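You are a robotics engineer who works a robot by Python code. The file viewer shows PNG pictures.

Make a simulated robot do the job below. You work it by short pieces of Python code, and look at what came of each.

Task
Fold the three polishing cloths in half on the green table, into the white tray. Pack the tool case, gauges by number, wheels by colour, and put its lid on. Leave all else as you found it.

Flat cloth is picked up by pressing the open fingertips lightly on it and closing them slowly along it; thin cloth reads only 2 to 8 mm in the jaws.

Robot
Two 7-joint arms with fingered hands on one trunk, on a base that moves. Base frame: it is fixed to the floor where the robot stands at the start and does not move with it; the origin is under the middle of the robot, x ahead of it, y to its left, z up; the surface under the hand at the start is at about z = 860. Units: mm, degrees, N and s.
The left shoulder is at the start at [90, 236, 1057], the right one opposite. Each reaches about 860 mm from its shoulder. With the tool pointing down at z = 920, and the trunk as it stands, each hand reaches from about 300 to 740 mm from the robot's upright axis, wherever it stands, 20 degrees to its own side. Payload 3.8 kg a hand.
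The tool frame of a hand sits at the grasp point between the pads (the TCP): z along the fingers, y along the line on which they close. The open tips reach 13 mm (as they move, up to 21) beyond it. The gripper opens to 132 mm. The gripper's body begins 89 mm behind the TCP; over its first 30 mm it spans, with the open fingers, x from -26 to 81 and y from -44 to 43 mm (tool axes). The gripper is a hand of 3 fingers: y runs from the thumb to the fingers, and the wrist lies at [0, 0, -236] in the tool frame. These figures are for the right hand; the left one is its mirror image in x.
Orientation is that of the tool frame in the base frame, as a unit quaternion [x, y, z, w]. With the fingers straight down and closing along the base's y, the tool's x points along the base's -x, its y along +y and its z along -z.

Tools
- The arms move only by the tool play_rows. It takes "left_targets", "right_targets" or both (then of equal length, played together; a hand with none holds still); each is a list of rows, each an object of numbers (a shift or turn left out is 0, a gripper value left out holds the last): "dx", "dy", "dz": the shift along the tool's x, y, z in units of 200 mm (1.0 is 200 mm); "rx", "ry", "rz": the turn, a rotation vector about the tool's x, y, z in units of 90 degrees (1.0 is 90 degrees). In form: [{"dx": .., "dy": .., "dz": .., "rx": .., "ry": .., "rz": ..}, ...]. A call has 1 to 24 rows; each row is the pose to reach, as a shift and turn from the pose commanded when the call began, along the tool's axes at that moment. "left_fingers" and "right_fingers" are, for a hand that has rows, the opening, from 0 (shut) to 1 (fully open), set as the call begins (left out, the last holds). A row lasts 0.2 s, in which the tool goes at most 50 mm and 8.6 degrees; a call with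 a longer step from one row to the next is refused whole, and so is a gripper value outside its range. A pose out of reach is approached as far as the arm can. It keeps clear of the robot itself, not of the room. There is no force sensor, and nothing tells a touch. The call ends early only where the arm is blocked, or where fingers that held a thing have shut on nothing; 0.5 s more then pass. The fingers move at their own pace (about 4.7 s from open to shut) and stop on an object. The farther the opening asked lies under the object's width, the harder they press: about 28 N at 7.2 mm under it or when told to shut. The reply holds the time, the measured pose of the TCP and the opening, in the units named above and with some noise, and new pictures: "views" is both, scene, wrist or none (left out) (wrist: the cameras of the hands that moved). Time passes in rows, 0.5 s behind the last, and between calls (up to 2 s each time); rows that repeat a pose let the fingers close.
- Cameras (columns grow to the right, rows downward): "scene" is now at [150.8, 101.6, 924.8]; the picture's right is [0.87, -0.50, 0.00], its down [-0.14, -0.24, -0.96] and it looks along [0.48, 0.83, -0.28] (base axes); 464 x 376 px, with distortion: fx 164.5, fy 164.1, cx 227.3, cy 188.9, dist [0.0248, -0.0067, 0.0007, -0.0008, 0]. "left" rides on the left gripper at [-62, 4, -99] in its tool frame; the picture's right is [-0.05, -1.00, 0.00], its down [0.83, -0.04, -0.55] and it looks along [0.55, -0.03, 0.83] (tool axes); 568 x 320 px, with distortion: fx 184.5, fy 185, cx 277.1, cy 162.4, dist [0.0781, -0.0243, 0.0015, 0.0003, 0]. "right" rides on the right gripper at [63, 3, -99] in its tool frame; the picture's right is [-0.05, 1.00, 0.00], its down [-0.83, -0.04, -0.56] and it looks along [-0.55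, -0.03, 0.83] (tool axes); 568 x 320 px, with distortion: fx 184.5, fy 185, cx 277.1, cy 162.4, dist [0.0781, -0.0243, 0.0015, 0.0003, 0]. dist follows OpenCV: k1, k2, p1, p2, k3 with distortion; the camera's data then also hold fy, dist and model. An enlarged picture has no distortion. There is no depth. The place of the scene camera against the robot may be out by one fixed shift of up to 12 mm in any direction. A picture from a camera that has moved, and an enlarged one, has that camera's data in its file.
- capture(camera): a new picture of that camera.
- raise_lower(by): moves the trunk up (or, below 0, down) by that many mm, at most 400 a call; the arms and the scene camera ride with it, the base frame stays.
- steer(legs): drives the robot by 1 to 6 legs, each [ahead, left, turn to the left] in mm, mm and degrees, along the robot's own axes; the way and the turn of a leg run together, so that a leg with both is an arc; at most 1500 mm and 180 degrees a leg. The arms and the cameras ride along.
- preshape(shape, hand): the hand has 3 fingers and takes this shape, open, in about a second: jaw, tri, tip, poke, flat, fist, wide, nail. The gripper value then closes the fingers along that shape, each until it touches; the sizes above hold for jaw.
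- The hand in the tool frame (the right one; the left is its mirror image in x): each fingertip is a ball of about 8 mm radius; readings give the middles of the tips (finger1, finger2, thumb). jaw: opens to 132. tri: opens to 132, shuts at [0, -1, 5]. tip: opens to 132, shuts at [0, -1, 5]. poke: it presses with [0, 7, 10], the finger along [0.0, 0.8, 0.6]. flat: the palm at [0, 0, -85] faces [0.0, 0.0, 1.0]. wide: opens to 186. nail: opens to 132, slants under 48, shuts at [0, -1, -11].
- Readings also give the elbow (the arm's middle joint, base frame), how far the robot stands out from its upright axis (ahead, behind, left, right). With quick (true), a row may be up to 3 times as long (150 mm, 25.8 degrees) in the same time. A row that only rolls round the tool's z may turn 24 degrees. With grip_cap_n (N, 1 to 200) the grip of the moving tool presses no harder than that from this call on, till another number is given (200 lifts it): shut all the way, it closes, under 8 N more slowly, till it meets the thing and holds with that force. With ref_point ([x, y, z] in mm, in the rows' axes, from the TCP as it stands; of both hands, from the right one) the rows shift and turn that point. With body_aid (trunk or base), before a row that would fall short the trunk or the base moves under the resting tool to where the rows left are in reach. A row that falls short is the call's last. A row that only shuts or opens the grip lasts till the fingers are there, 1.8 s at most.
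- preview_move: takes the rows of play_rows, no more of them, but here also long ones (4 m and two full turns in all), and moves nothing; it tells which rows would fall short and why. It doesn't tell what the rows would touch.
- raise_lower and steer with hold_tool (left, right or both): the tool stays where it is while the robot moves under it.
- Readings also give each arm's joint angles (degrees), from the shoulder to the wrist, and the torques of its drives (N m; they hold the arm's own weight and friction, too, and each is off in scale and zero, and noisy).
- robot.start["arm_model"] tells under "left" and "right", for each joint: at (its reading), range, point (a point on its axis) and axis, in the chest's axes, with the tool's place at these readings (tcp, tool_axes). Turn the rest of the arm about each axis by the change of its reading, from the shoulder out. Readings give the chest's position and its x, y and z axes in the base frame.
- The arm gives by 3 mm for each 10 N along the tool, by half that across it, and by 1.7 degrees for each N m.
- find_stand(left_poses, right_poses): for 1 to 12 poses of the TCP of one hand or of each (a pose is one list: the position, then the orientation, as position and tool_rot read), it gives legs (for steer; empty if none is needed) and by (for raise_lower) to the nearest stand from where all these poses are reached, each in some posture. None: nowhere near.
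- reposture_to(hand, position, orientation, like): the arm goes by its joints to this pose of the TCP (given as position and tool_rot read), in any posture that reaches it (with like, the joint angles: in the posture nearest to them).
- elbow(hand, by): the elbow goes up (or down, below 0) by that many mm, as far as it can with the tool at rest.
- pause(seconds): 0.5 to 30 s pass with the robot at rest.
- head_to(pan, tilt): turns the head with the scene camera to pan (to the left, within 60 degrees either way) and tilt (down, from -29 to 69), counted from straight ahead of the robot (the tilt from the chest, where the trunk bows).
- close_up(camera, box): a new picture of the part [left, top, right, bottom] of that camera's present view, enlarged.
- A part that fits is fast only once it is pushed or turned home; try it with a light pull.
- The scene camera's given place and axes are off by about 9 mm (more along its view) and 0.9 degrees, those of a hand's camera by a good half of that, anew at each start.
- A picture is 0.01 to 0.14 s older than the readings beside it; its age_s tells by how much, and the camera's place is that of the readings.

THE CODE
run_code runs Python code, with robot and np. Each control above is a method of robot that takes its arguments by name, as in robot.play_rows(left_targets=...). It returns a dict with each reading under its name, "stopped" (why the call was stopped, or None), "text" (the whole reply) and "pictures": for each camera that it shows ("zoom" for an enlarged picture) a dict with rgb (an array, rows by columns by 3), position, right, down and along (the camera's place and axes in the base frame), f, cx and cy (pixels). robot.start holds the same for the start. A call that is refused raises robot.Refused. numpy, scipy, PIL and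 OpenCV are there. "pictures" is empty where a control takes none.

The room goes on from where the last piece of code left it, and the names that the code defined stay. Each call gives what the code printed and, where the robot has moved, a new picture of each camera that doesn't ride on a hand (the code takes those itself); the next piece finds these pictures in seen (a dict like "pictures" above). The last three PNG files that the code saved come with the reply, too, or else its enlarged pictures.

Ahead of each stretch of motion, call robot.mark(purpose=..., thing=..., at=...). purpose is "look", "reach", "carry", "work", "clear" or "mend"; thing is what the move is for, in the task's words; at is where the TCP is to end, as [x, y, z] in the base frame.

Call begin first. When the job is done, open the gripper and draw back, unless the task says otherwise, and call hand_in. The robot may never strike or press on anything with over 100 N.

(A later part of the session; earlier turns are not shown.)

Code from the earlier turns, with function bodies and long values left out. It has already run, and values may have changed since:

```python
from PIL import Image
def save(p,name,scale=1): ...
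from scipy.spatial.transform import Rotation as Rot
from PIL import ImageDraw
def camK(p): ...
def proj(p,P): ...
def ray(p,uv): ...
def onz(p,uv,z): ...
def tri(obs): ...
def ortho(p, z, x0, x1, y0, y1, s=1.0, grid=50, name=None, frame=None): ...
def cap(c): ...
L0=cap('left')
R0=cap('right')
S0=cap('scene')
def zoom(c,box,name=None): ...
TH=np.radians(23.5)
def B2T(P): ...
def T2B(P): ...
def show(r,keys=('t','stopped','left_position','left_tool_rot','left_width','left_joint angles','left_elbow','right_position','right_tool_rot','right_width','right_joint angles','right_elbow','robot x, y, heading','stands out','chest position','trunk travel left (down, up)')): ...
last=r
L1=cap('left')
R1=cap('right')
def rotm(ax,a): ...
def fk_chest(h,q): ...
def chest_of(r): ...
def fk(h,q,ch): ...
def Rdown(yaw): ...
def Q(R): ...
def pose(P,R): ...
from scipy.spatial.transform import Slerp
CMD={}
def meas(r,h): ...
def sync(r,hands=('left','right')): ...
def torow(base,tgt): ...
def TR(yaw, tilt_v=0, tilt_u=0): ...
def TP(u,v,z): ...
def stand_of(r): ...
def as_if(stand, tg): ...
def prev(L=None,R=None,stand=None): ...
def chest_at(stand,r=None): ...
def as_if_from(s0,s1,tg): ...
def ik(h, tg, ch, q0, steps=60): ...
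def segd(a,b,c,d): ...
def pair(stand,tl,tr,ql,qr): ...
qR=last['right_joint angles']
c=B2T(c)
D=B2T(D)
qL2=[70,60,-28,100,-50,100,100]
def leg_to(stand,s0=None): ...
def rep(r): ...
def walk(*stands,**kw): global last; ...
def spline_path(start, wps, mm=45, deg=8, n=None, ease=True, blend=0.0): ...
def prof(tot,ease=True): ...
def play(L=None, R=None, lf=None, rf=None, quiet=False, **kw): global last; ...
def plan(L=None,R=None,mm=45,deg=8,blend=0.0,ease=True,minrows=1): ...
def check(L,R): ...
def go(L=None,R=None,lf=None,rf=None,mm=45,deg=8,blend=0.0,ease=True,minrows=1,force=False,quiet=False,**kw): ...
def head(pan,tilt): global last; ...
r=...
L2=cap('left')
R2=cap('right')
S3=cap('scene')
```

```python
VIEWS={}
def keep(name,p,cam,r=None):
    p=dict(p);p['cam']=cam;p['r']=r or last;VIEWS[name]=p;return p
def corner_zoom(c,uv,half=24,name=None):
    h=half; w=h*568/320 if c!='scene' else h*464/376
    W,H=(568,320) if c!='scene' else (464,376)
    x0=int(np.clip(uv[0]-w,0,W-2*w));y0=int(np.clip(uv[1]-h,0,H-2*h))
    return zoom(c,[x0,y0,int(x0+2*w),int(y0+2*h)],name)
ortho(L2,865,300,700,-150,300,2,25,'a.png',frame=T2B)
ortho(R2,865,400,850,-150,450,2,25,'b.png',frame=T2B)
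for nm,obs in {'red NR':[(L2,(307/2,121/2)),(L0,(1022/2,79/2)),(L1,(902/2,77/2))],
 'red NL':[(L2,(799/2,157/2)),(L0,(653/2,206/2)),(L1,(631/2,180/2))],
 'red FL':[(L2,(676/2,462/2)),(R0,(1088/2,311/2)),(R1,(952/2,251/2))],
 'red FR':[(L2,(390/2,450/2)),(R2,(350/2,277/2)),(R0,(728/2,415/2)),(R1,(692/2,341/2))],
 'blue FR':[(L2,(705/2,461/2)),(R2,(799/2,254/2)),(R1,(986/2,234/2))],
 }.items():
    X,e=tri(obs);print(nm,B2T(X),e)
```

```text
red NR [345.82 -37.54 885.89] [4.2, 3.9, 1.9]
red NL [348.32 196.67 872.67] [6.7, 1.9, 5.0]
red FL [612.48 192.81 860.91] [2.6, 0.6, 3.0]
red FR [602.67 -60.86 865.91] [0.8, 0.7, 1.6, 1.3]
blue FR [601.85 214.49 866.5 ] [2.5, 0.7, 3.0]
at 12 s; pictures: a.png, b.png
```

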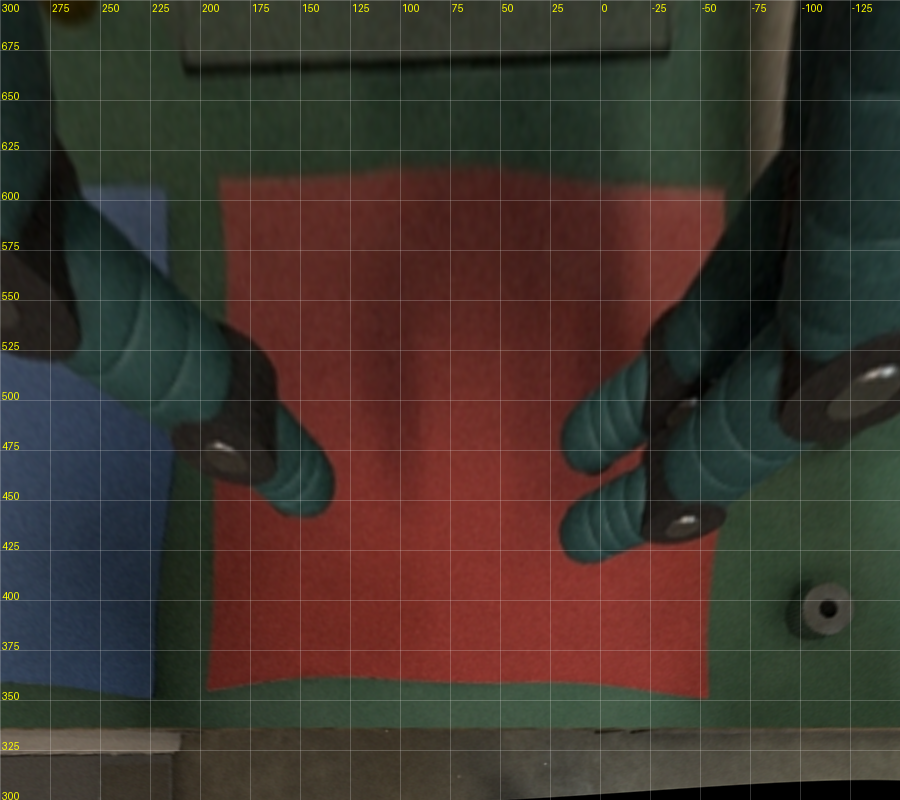

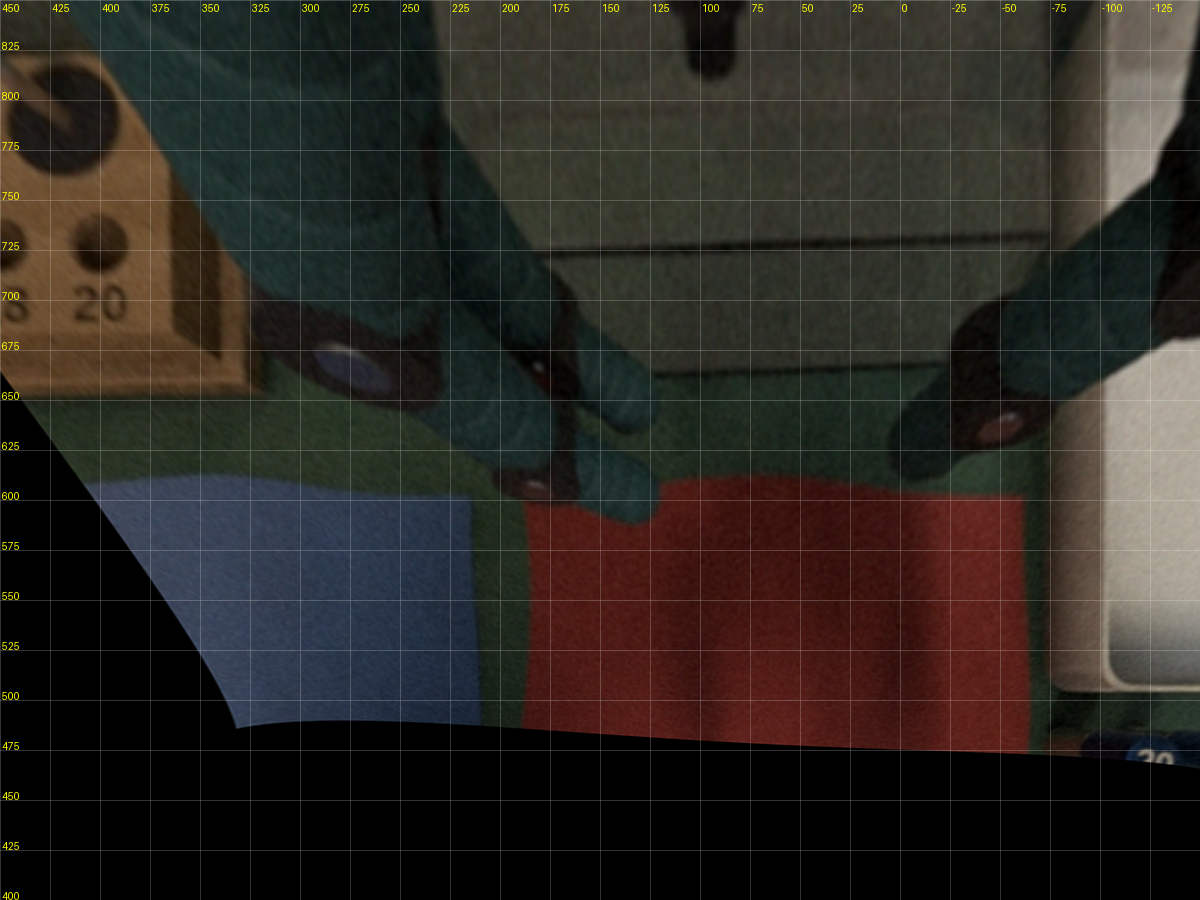

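```python
def draw_tips(p,h,r,name,scale=2,extra=None):
    P,R=meas(r,h);I=Image.fromarray(np.asarray(p['rgb']).astype(np.uint8));I=I.resize((I.width*scale,I.height*scale),Image.LANCZOS);d=ImageDraw.Draw(I)
    for t in r[h+'_fingertips']:
        X=P+R@np.array(t);v=X-np.array(p['position']);v/=np.linalg.norm(v)
        a=np.cross(v,[0.3,0.5,1]);a/=np.linalg.norm(a);b=np.cross(v,a)
        C=np.array([X+8*(a*np.cos(t)+b*np.sin(t)) for t in np.linspace(0,2*np.pi,40)])
        d.line([tuple((q+.5)*scale) for q in proj(p,C)],fill=(255,255,0))
    I.save(name)
ZL=zoom('left',[180,100,380,212]);ZR=zoom('right',[180,100,380,212]);ZS=zoom('scene',[140,100,270,205])
draw_tips(ZL,'left',last,'a.png');draw_tips(ZR,'right',last,'b.png')
draw_tips(ZS,'left',last,'c.png');
pp=dict(ZS);pp['rgb']=np.array(Image.open('c.png'));pp['f']*=2;pp['cx']=pp['cx']*2+.5;pp['cy']=pp['cy']*2+.5
draw_tips(pp,'right',last,'c.png',1)
keep('ZL2',ZL,'left');keep('ZR2',ZR,'right');keep('ZS2',ZS,'scene');
```

```text
at 12 s; pictures: a.png, b.png, c.png
```

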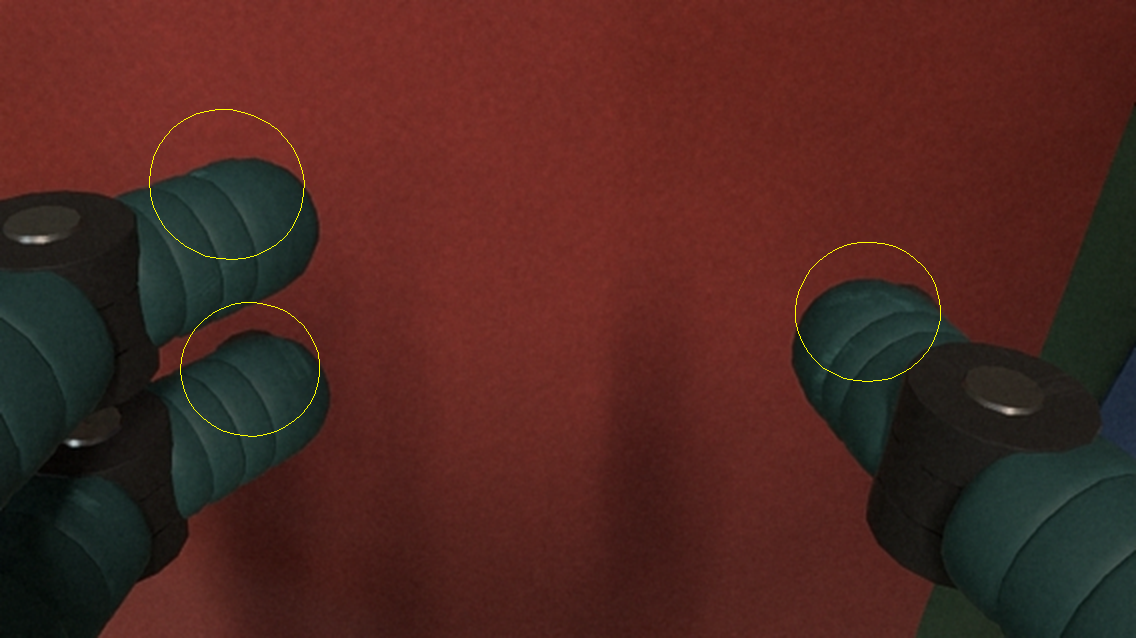

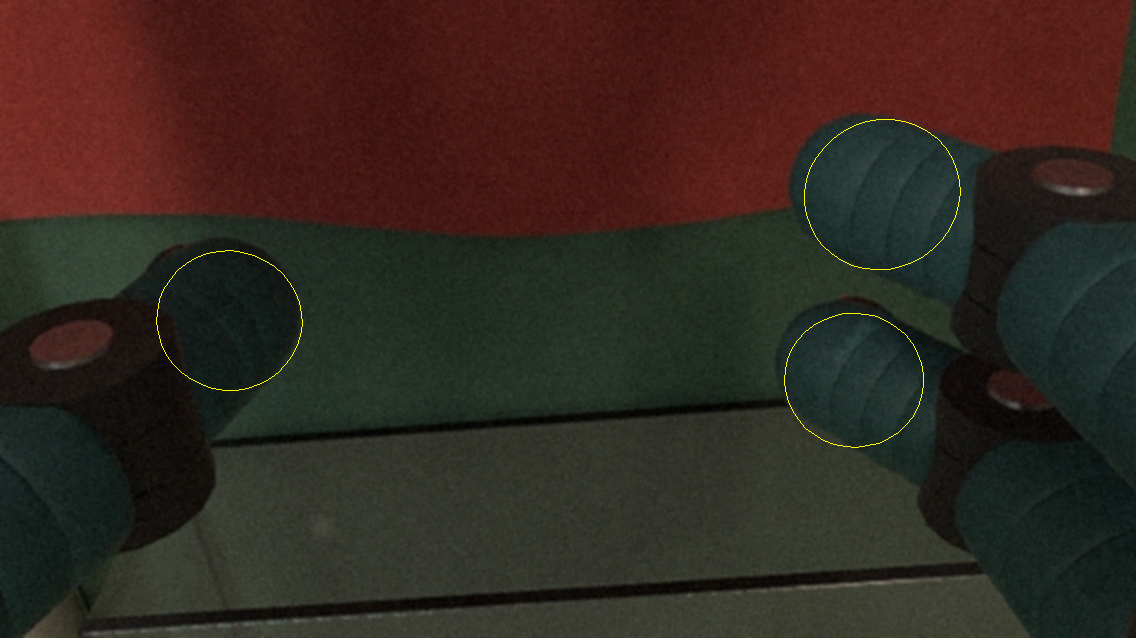

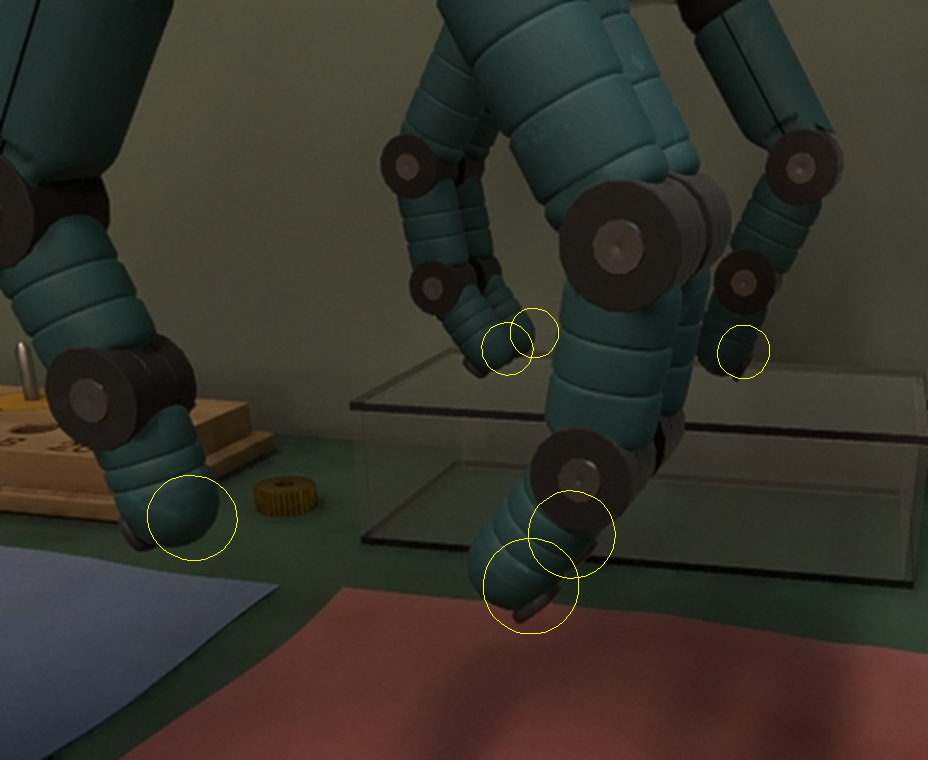

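```python
robot.mark(purpose='reach',thing='red polishing cloth',at=list(TP(570,62,880)))
r=go(L=[(TP(390,69.5,900),TR(180)),(TP(390,69.5,884),TR(180))],R=[(TP(570,62,900),TR(0)),(TP(570,62,884),TR(0))],mm=25)
print(r['left_joint torques'],r['right_joint torques'],r['left_fingertips'],r['right_fingertips'])
L3=cap('left');R3=cap('right')
save(L3,'a.png',2);save(R3,'b.png',2)
ZS=zoom('scene',[130,170,280,290]);save(ZS,'c.png',2)
```

```text
t 13.0 stopped None stand [   3.7 -119.9   35.2] chest [  46.4 -114.8 1173.6] head [-20.0, 25.1]
  left [390.1  69.7 883.8] cmd [390.   69.5 884. ] yaw 179.9 zax [ 0.  0. -1.] w 54.8 elbow [ 172.  264. 1181.] q [ 99  22 -85  84 -89  78 137]
  right [569.3  61.9 884.3] cmd [570.  62. 884.] yaw 0.2 zax [ 0.  0. -1.] w 55.1 elbow [ 484. -221. 1162.] q [ 88  46 -76  71  89 -82 -11]
[17.09, 4.05, 4.64, -0.28, -0.04, -0.06, 0.07] [15.64, 5.52, 6.95, -1.11, -0.11, 0.03, -0.15] [[-11.6, 35.1, 5.8], [11.9, 34.9, 4.9], [-0.1, -36.6, 4.3]] [[11.6, 36.2, 5.3], [-12.1, 35.5, 4.5], [0.1, -36.8, 4.4]]
at 13 s; pictures: scene, a.png, b.png, c.png
```

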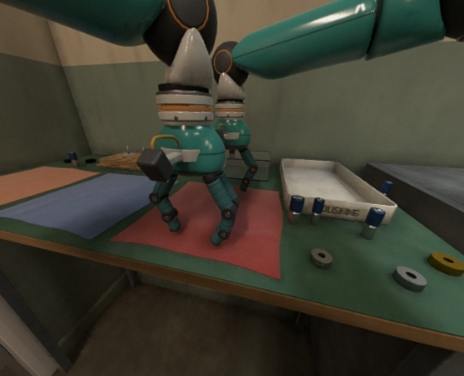

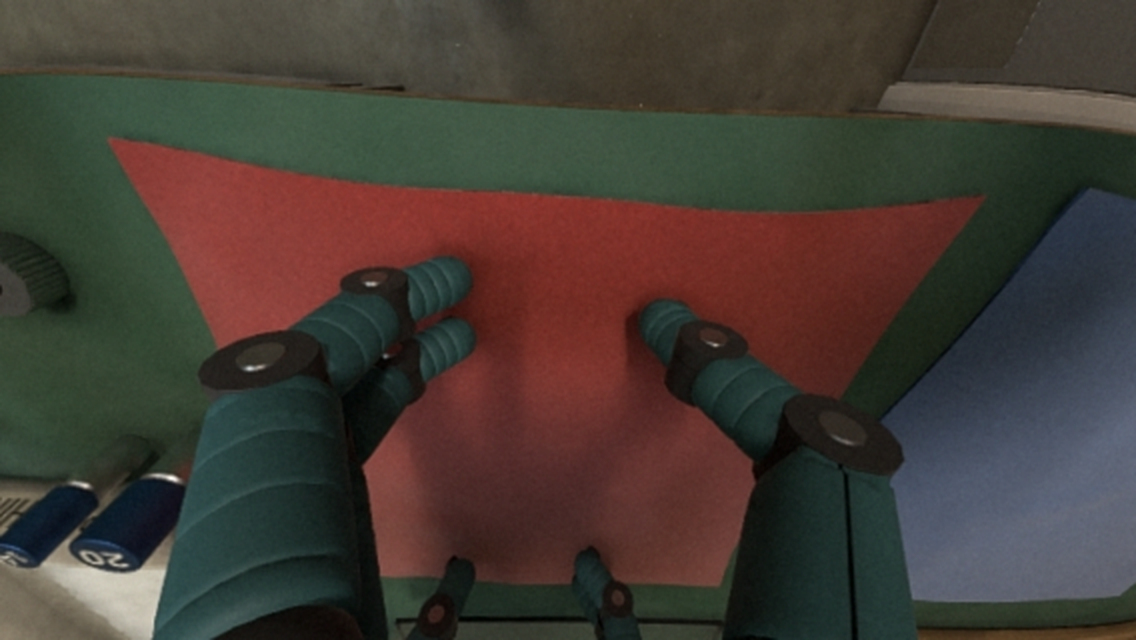

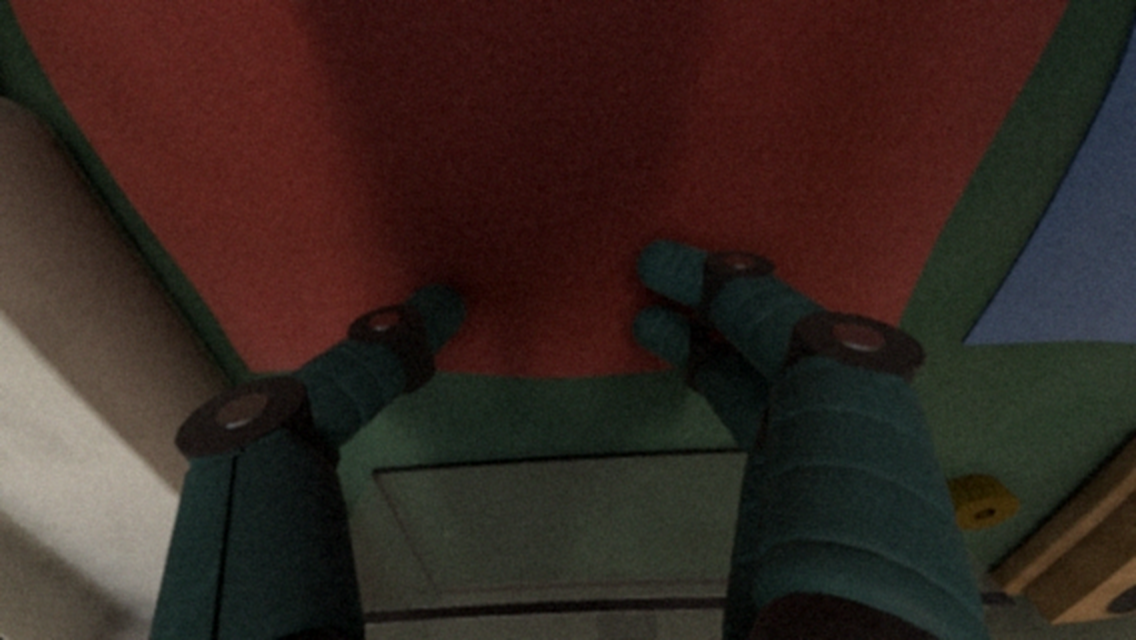

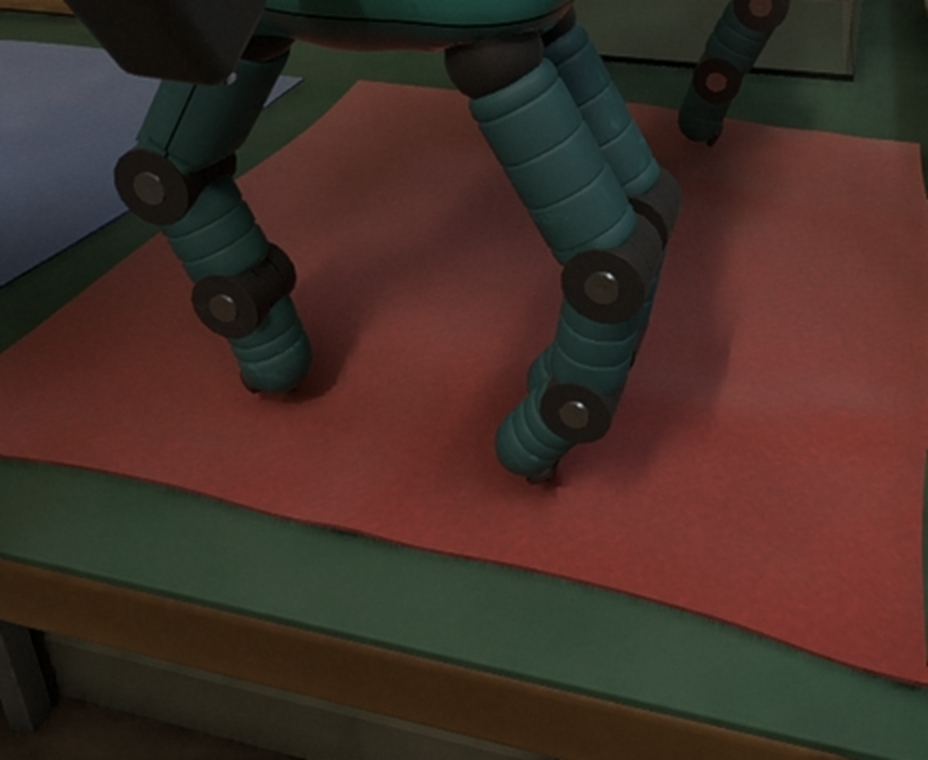

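```python
def sh(h,du=0,dv=0,dz=0): return (CMD[h][0]+TP(du,dv,dz),CMD[h][1])
robot.mark(purpose='work',thing='red polishing cloth',at=list(TP(570,62,880)))
r=play(L=[sh('left',dz=-2),sh('left',dz=-4)],R=[sh('right',dz=-2),sh('right',dz=-4)])
print(r['left_joint torques'],r['right_joint torques'],r['left_fingertips'],r['right_fingertips'])
ZS=zoom('scene',[150,200,250,260]);save(ZS,'c.png',2)
```

```text
t 13.7 stopped None stand [   3.7 -119.9   35.2] chest [  46.5 -114.8 1173.6] head [-20.0, 25.1]
  left [390.7  69.7 879.9] cmd [390.   69.5 880. ] yaw 179.9 zax [ 0.  0. -1.] w 54.8 elbow [ 172.  264. 1179.] q [ 99  22 -85  84 -89  78 137]
  right [569.8  61.7 879.9] cmd [570.  62. 880.] yaw 0.2 zax [ 0.  0. -1.] w 55.1 elbow [ 484. -221. 1160.] q [ 87  45 -76  71  89 -82 -11]
[16.81, 4.09, 4.62, -0.12, 0.1, 0.06, -0.01] [16.15, 5.33, 6.68, -0.76, 0.0, -0.05, -0.11] [[-11.6, 35.1, 5.8], [11.9, 34.9, 4.9], [-0.1, -36.6, 4.3]] [[11.6, 36.2, 5.3], [-12.1, 35.5, 4.5], [0.1, -36.8, 4.4]]
at 14 s; pictures: scene, c.png
```

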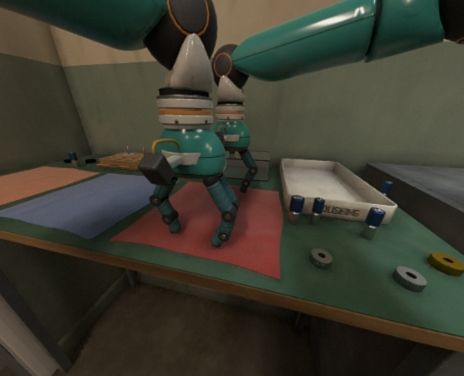

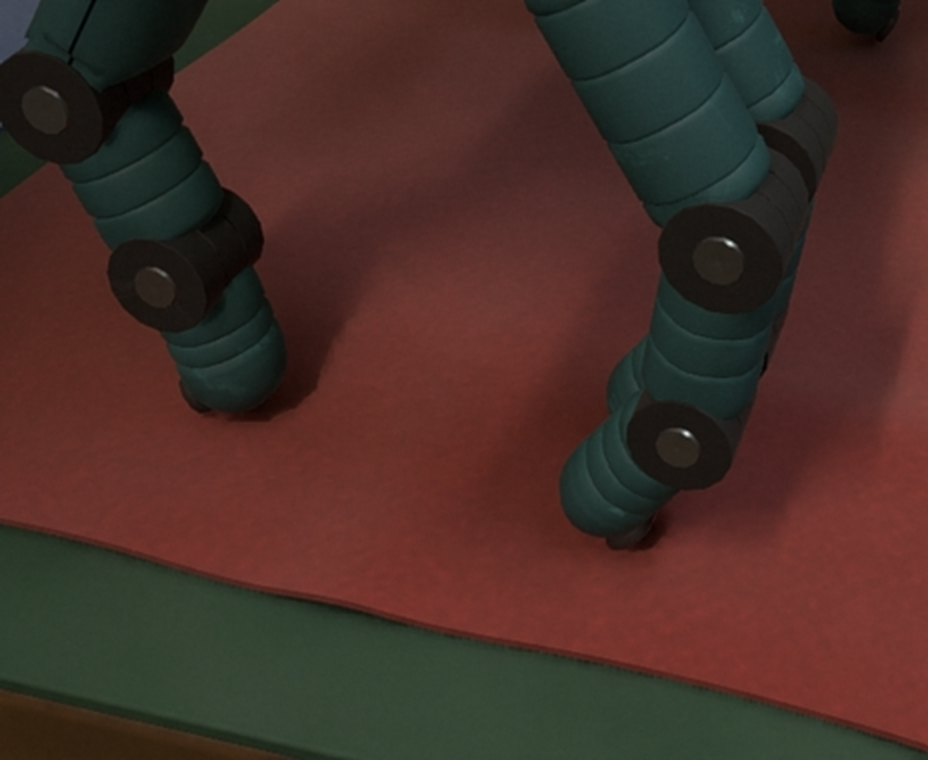

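```python
r=play(L=[sh('left',dz=-2),sh('left',dz=-4)],R=[sh('right',dz=-2),sh('right',dz=-4)])
print(r['left_joint torques'],r['right_joint torques'],r['left_fingertips'],r['right_fingertips'])
ZS=zoom('scene',[150,200,250,260]);save(ZS,'c.png',2)
```

```text
t 14.6 stopped None stand [   3.7 -119.9   35.2] chest [  45.8 -115.5 1173.8] head [-20.0, 25.1]
  left [390.6  69.4 879.2] cmd [390.   69.5 876. ] yaw 179.9 zax [ 0. -0. -1.] w 55.5 elbow [ 172.  265. 1178.] q [ 99  22 -85  84 -89  78 137]
  right [569.7  62.2 878.5] cmd [570.  62. 876.] yaw 0.2 zax [ 0.    0.01 -1.  ] w 54.8 elbow [ 483. -222. 1158.] q [ 87  45 -76  71  89 -81 -11]
[14.47, 2.8, 3.17, 0.06, -0.11, -0.15, 0.08] [13.19, 4.9, 5.4, -0.36, 0.07, -0.15, -0.06] [[-11.6, 35.1, 5.8], [11.9, 34.9, 4.9], [-0.1, -36.6, 4.3]] [[12.9, 35.4, 4.4], [-11.7, 35.0, 5.2], [0.1, -36.8, 4.4]]
at 15 s; pictures: scene, c.png
```

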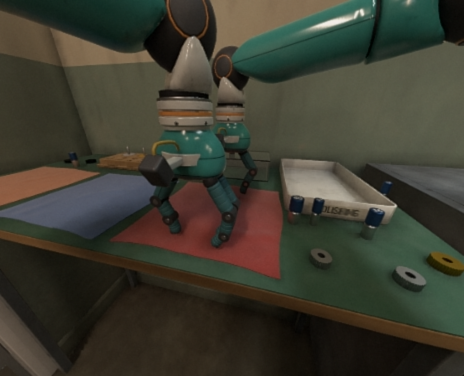

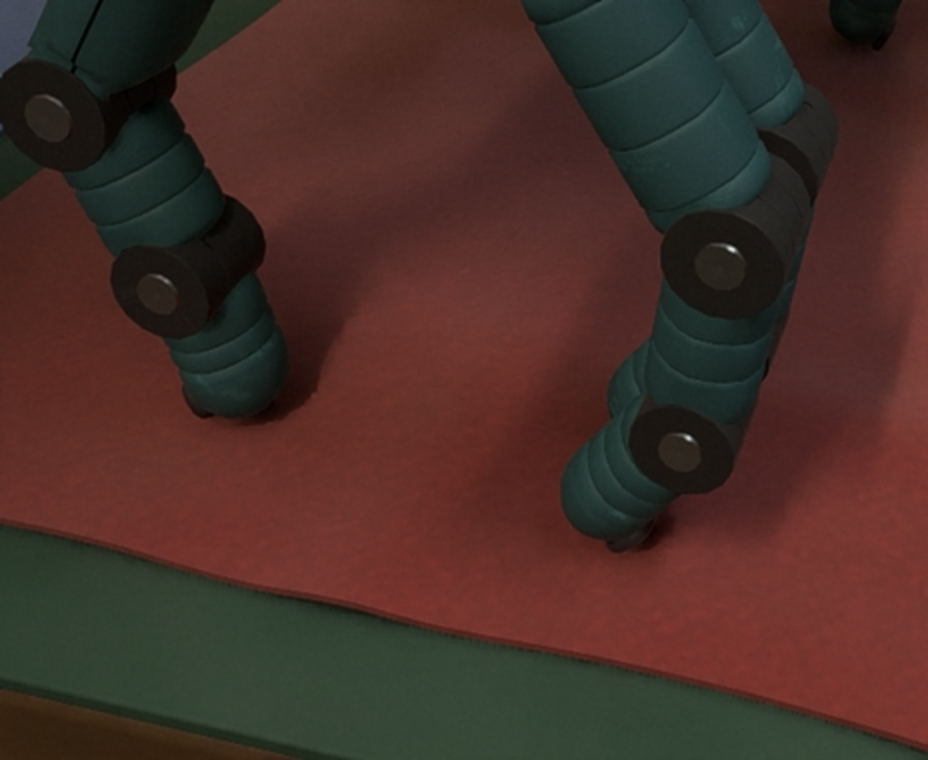

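```python
np.set_printoptions(precision=3,suppress=True,linewidth=160)
for h in ('left','right'):
    P,R=meas(last,h);print(h,np.degrees(Rot.from_matrix(CMD[h][1].T@R).as_rotvec()))
ZS=zoom('scene',[160,212,190,240]);save(ZS,'a.png',2)
ZS=zoom('left',[300,140,380,185]);save(ZS,'b.png',2)
ZS=zoom('left',[200,255,330,320]);save(ZS,'c.png',2)
```

```text
left [-0.136  0.089  0.071]
right [-0.449 -0.093 -0.153]
at 15 s; pictures: a.png, b.png, c.png
```

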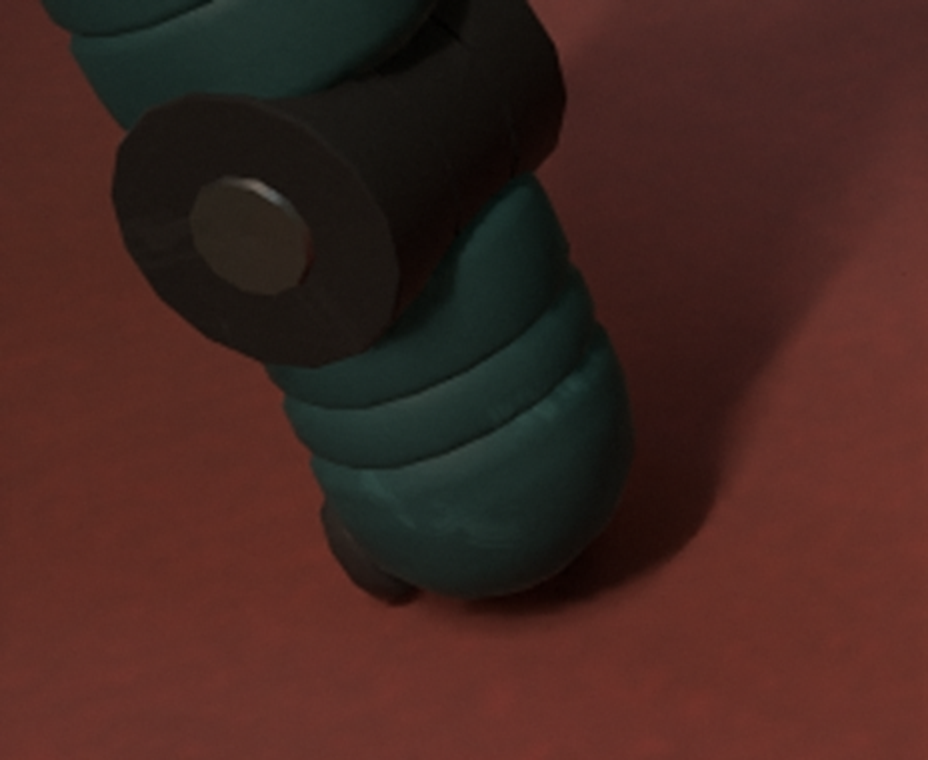

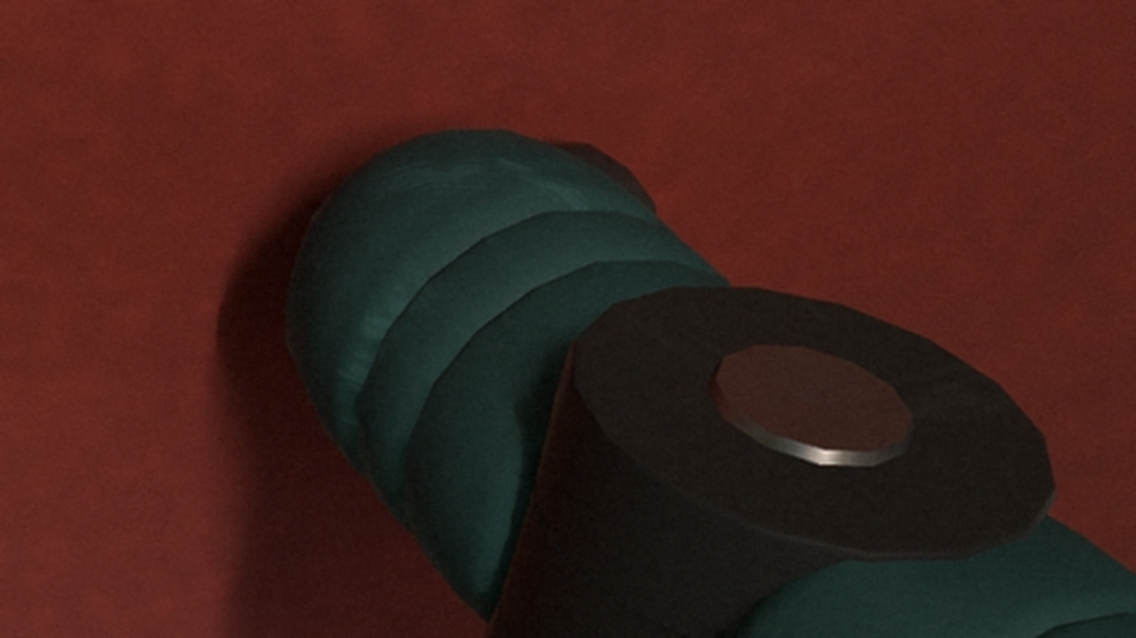

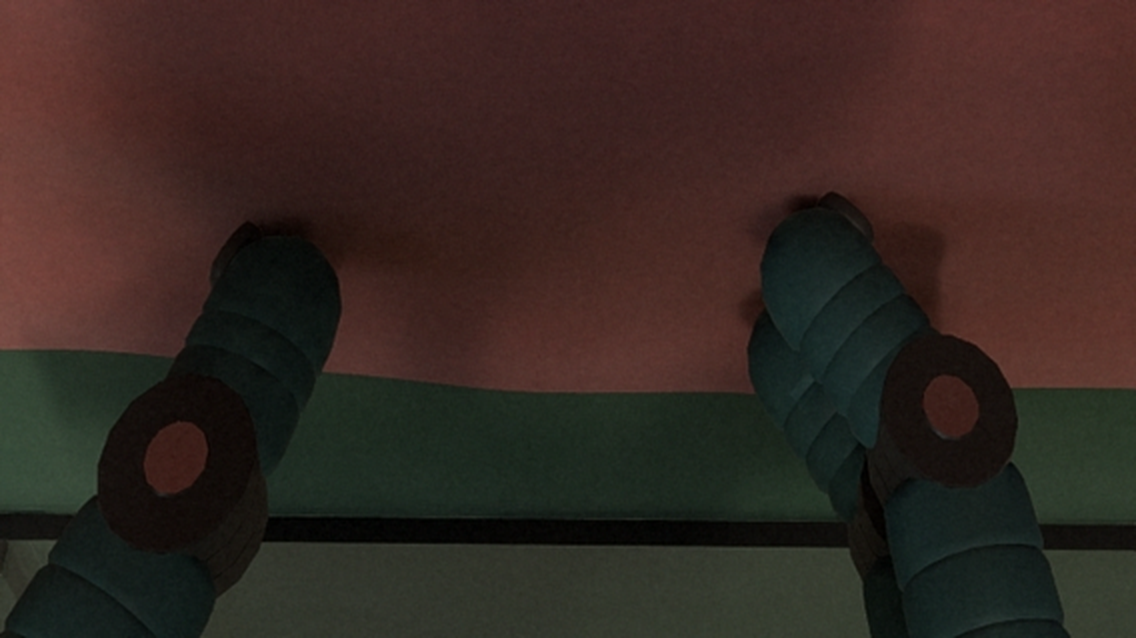

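```python
def tl(h,rx=0,ry=0,rz=0): return (CMD[h][0],CMD[h][1]@Rot.from_rotvec(np.radians([rx,ry,rz])).as_matrix())
pl=tl('left',-0.2);pr=tl('right',-0.7)
r=play(L=[pl]*3,R=[pr]*3,lf=0.25,rf=0.25)
print(r['left_fingertips'],r['right_fingertips'])
ZS=zoom('scene',[100,160,300,300]);save(ZS,'c.png',2)
save(cap('left'),'a.png',2);save(cap('right'),'b.png',2)
```

```text
!! t: 16.2
left_position: [329.5, 219.8, 877.6]
left_tool_rot: [0.979, 0.203, 0.0, 0.0]
left_width: 11.8
left_shape: jaw
left_fingertips: [[-12.1, 9.5, 2.8], [12.0, 9.1, 2.9], [0.1, -9.8, 2.0]]
left_joint angles: [98.7, 21.6, -85.3, 84.3, -89.7, 77.7, 137.4]
left_joint torques: [16.59, 4.24, 4.31, 0.31, 0.08, -0.02, 0.03]
left_elbow: [52.1, 311.2, 1177.1]
right_position: [497.5, 284.7, 879.2]
right_tool_rot: [-0.204, 0.979, 0.006, 0.0]
right_width: 34.4
right_shape: jaw
right_fingertips: [[12.5, 25.8, 6.0], [-11.7, 25.8, 5.6], [-0.3, -28.4, 4.7]]
right_joint angles: [86.8, 45.6, -75.8, 71.5, 88.6, -81.1, -11.0]
right_joint torques: [15.4, 5.7, 6.58, -0.94, -0.02, -0.2, -0.08]
right_elbow: [532.9, -12.0, 1158.9]
left joints allow a turn about the tool's z of: [310.0, -30.0]
right joints allow a turn about the tool's z of: [180.0, -160.0]
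trunk travel left (down, up): [-469.0, 12.0]
robot x, y, heading: [51.2, -108.5, 58.7]
stands out: [620.0, 280.0, 310.0, 430.0]
chest position: [46.4, -114.8, 1173.5]
chest axes: [[0.5111, 0.8402, -0.1814], [-0.8543, 0.5197, -0.0001], [0.0942, 0.155, 0.9834]]
head pan, tilt: [-20.0, 25.1]
stopped in row 3 (right hand): the held thing left the tool; the commanded pose is now the measured one
t 16.2 stopped stopped in row 3 (right hand): the held thing left the tool; the commanded pose is now the measured one stand [   3.7 -119.9   35.2] chest [  46.4 -114.8 1173.5] head [-20.0, 25.1]
  left [389.8  70.2 877.6] cmd [389.8  70.2 877.6] yaw 179.9 zax [ 0.  0. -1.] w 11.8 elbow [ 172.  265. 1177.] q [ 99  22 -85  84 -90  78 137]
  right [569.8  62.7 879.2] cmd [569.8  62.7 879.2] yaw 0.0 zax [ 0.002  0.012 -1.   ] w 34.4 elbow [ 484. -223. 1159.] q [ 87  46 -76  72  89 -81 -11]
[[-12.1, 9.5, 2.8], [12.0, 9.1, 2.9], [0.1, -9.8, 2.0]] [[12.5, 25.8, 6.0], [-11.7, 25.8, 5.6], [-0.3, -28.4, 4.7]]
at 16 s; pictures: scene, c.png, a.png, b.png
```

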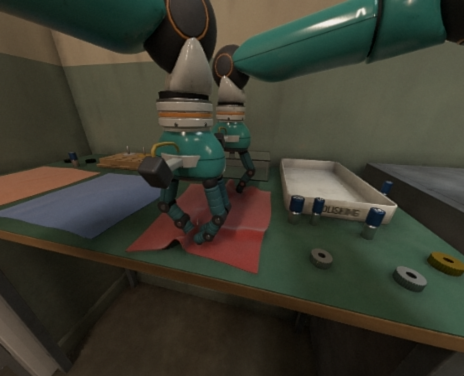

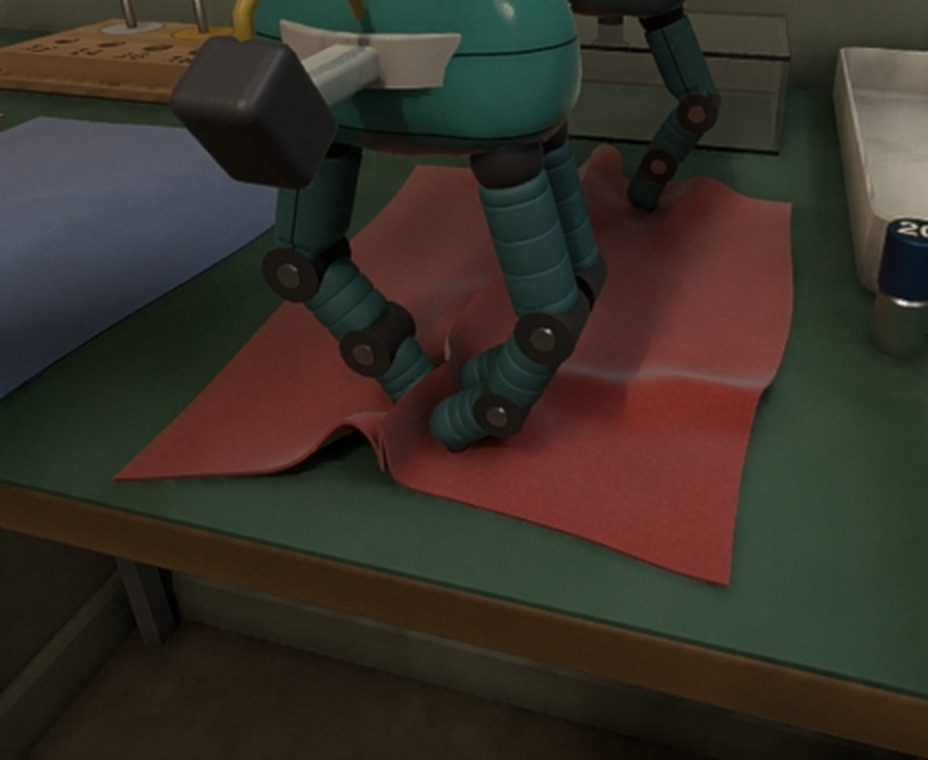

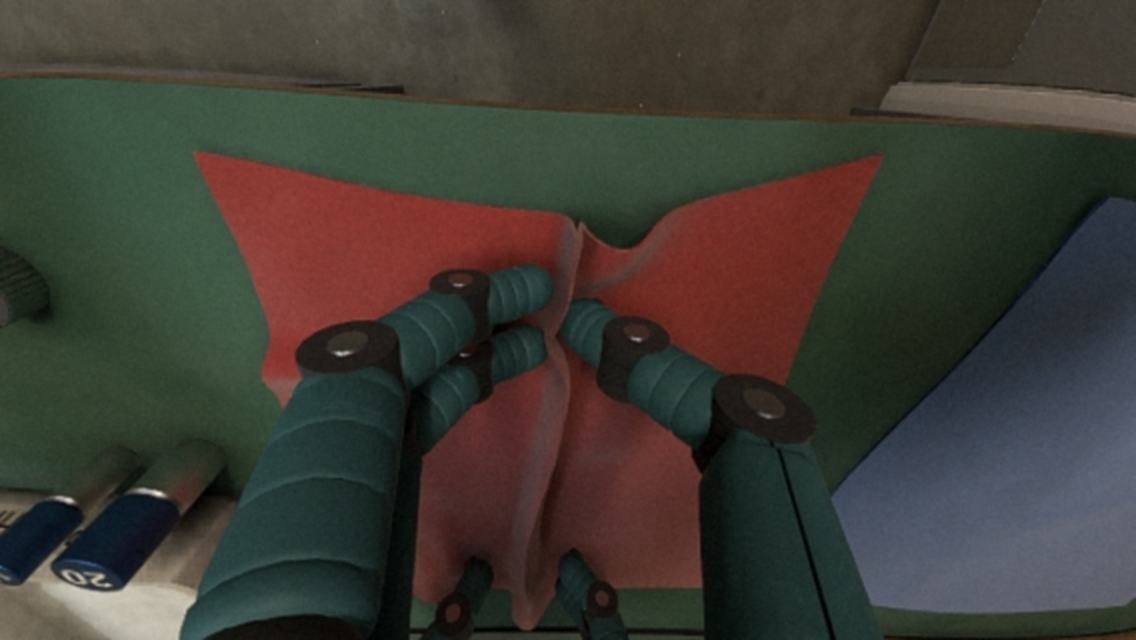

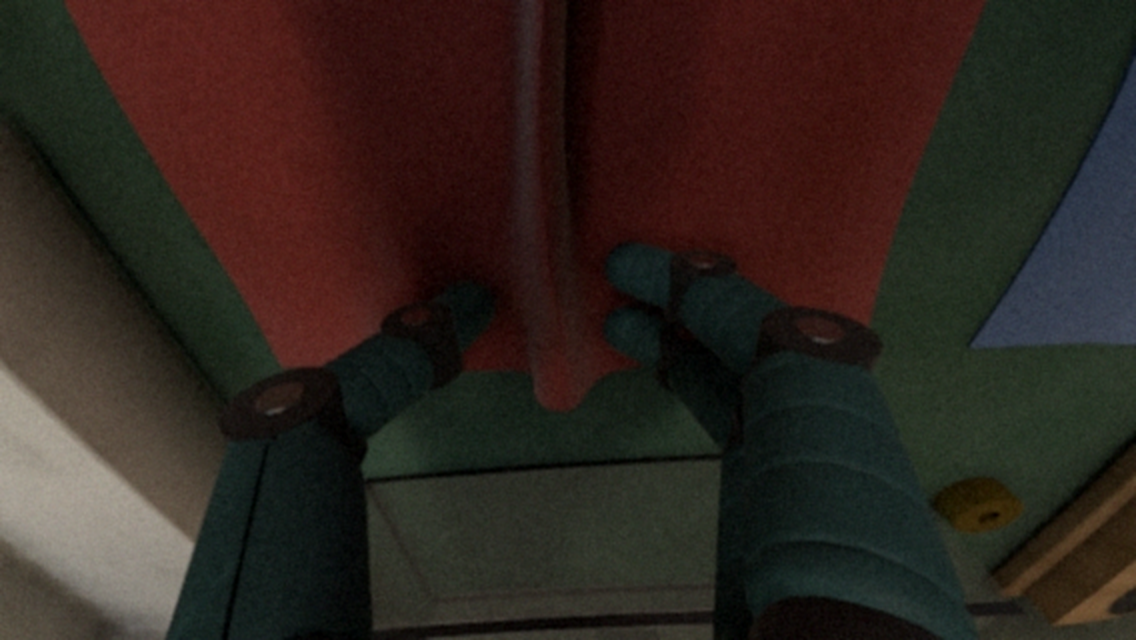

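```python
pl=(TP(390,70,877.3),TR(180));pr=(TP(570,62.5,876.5),TR(0)@Rot.from_rotvec(np.radians([-0.7,0,0])).as_matrix())
r=play(L=[pl]*6,R=[pr]*6,lf=0,rf=0)
print(r['left_fingertips'],r['right_fingertips'])
ZS=zoom('scene',[100,160,300,300]);save(ZS,'c.png',2)
save(zoom('left',[180,90,380,202]),'a.png',2);save(zoom('right',[180,100,380,212]),'b.png',2)
```

```text
t 17.9 stopped None stand [   3.7 -120.    35.2] chest [  46.  -115.5 1173.5] head [-20.0, 25.1]
  left [390.1  69.5 877.8] cmd [390.   70.  877.3] yaw 179.9 zax [ 0.002 -0.    -1.   ] w 6.3 elbow [ 172.  265. 1177.] q [ 99  22 -85  84 -90  78 137]
  right [570.   62.4 879.2] cmd [570.   62.5 876.5] yaw 0.2 zax [ 0.005  0.013 -1.   ] w 5.9 elbow [ 484. -224. 1158.] q [ 87  46 -76  71  88 -81 -11]
[[-12.0, 5.7, 2.1], [11.8, 6.5, 2.7], [-0.1, -5.2, 1.7]] [[12.2, 19.5, 5.4], [-12.2, 15.3, 5.8], [-0.2, -8.5, 4.6]]
at 19 s; pictures: scene, c.png, a.png, b.png
```

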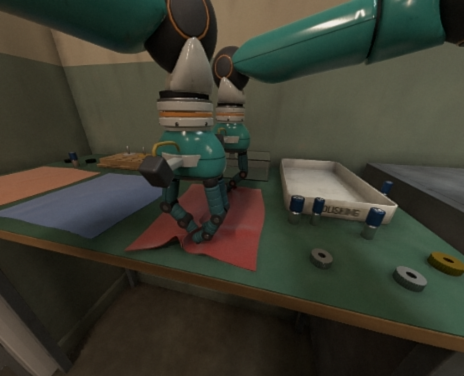

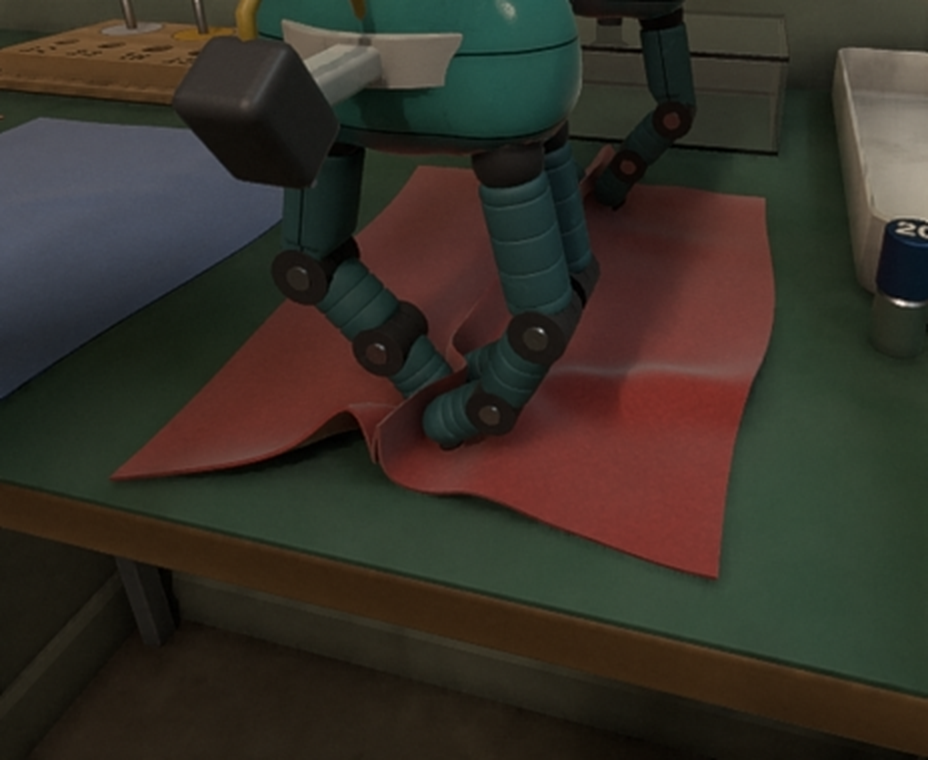

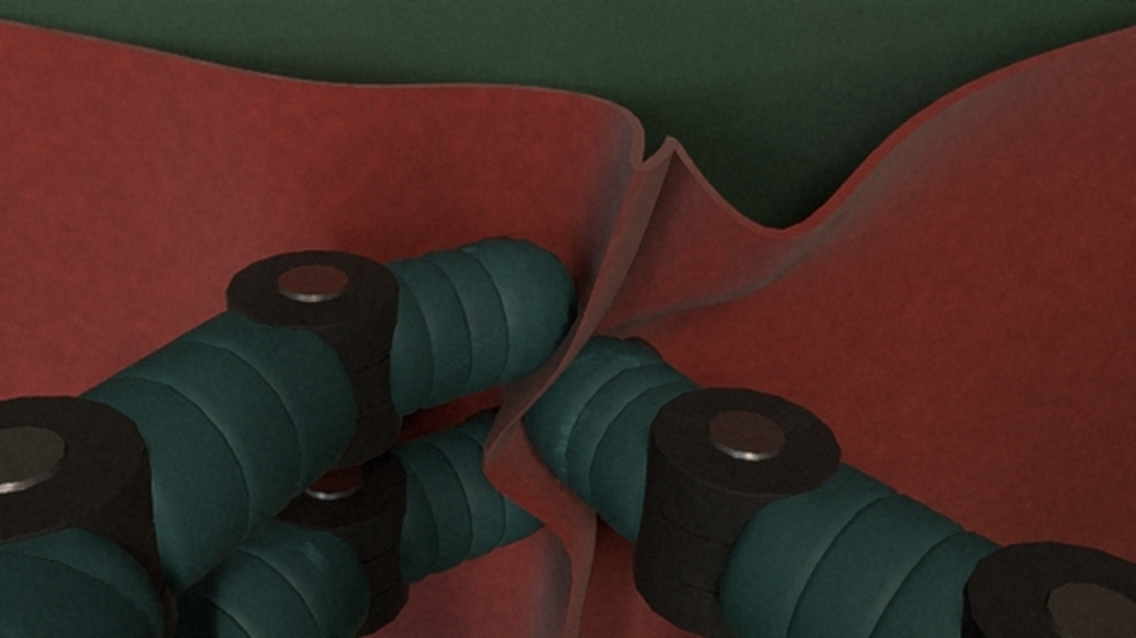

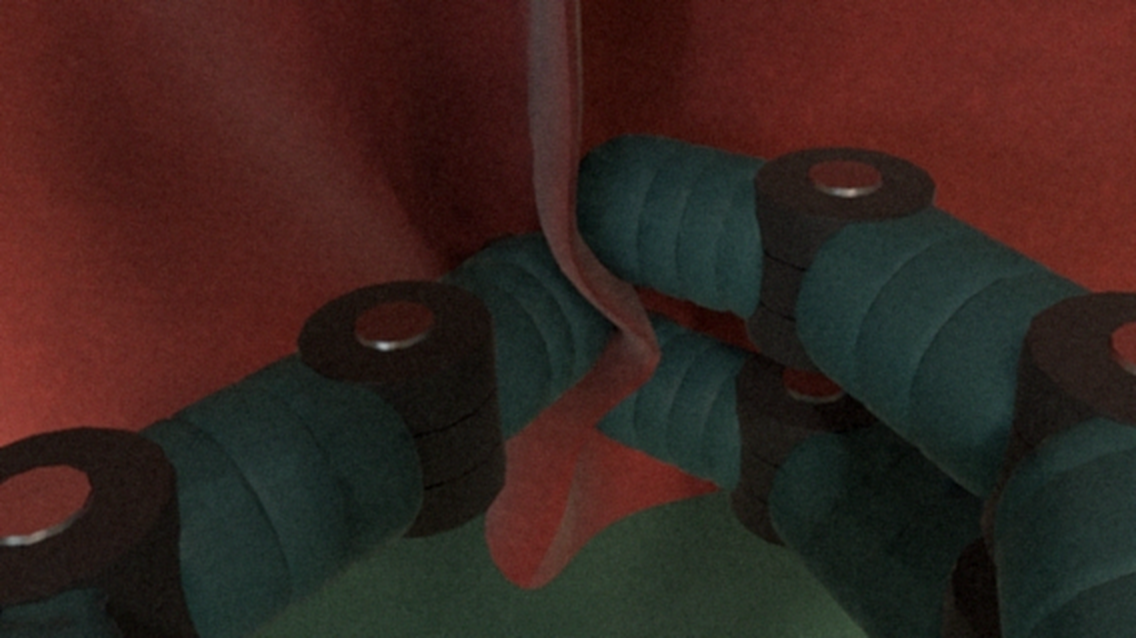

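```python
robot.mark(purpose='work',thing='red polishing cloth',at=list(TP(571,70,990)))
r=go(L=[(TP(389,72,990),TR(180))],R=[(TP(571,70,990),TR(0))],mm=18)
ZS=zoom('scene',[100,120,300,290]);save(ZS,'c.png',2)
save(cap('left'),'a.png',2);save(cap('right'),'b.png',2)
```

```text
t 20.6 stopped None stand [   3.7 -119.9   35.2] chest [  46.6 -114.8 1173.6] head [-20.0, 25.1]
  left [390.1  71.7 989.3] cmd [389.  72. 990.] yaw 179.8 zax [ 0.002 -0.    -1.   ] w 6.3 elbow [ 165.  269. 1239.] q [108  26 -78  86 -81  86 137]
  right [569.9  70.2 989.6] cmd [571.  70. 990.] yaw 0.2 zax [ 0.004  0.009 -1.   ] w 2.2 elbow [ 482. -217. 1213.] q [ 96  48 -72  71  94 -92 -11]
at 22 s; pictures: scene, c.png, a.png, b.png
```

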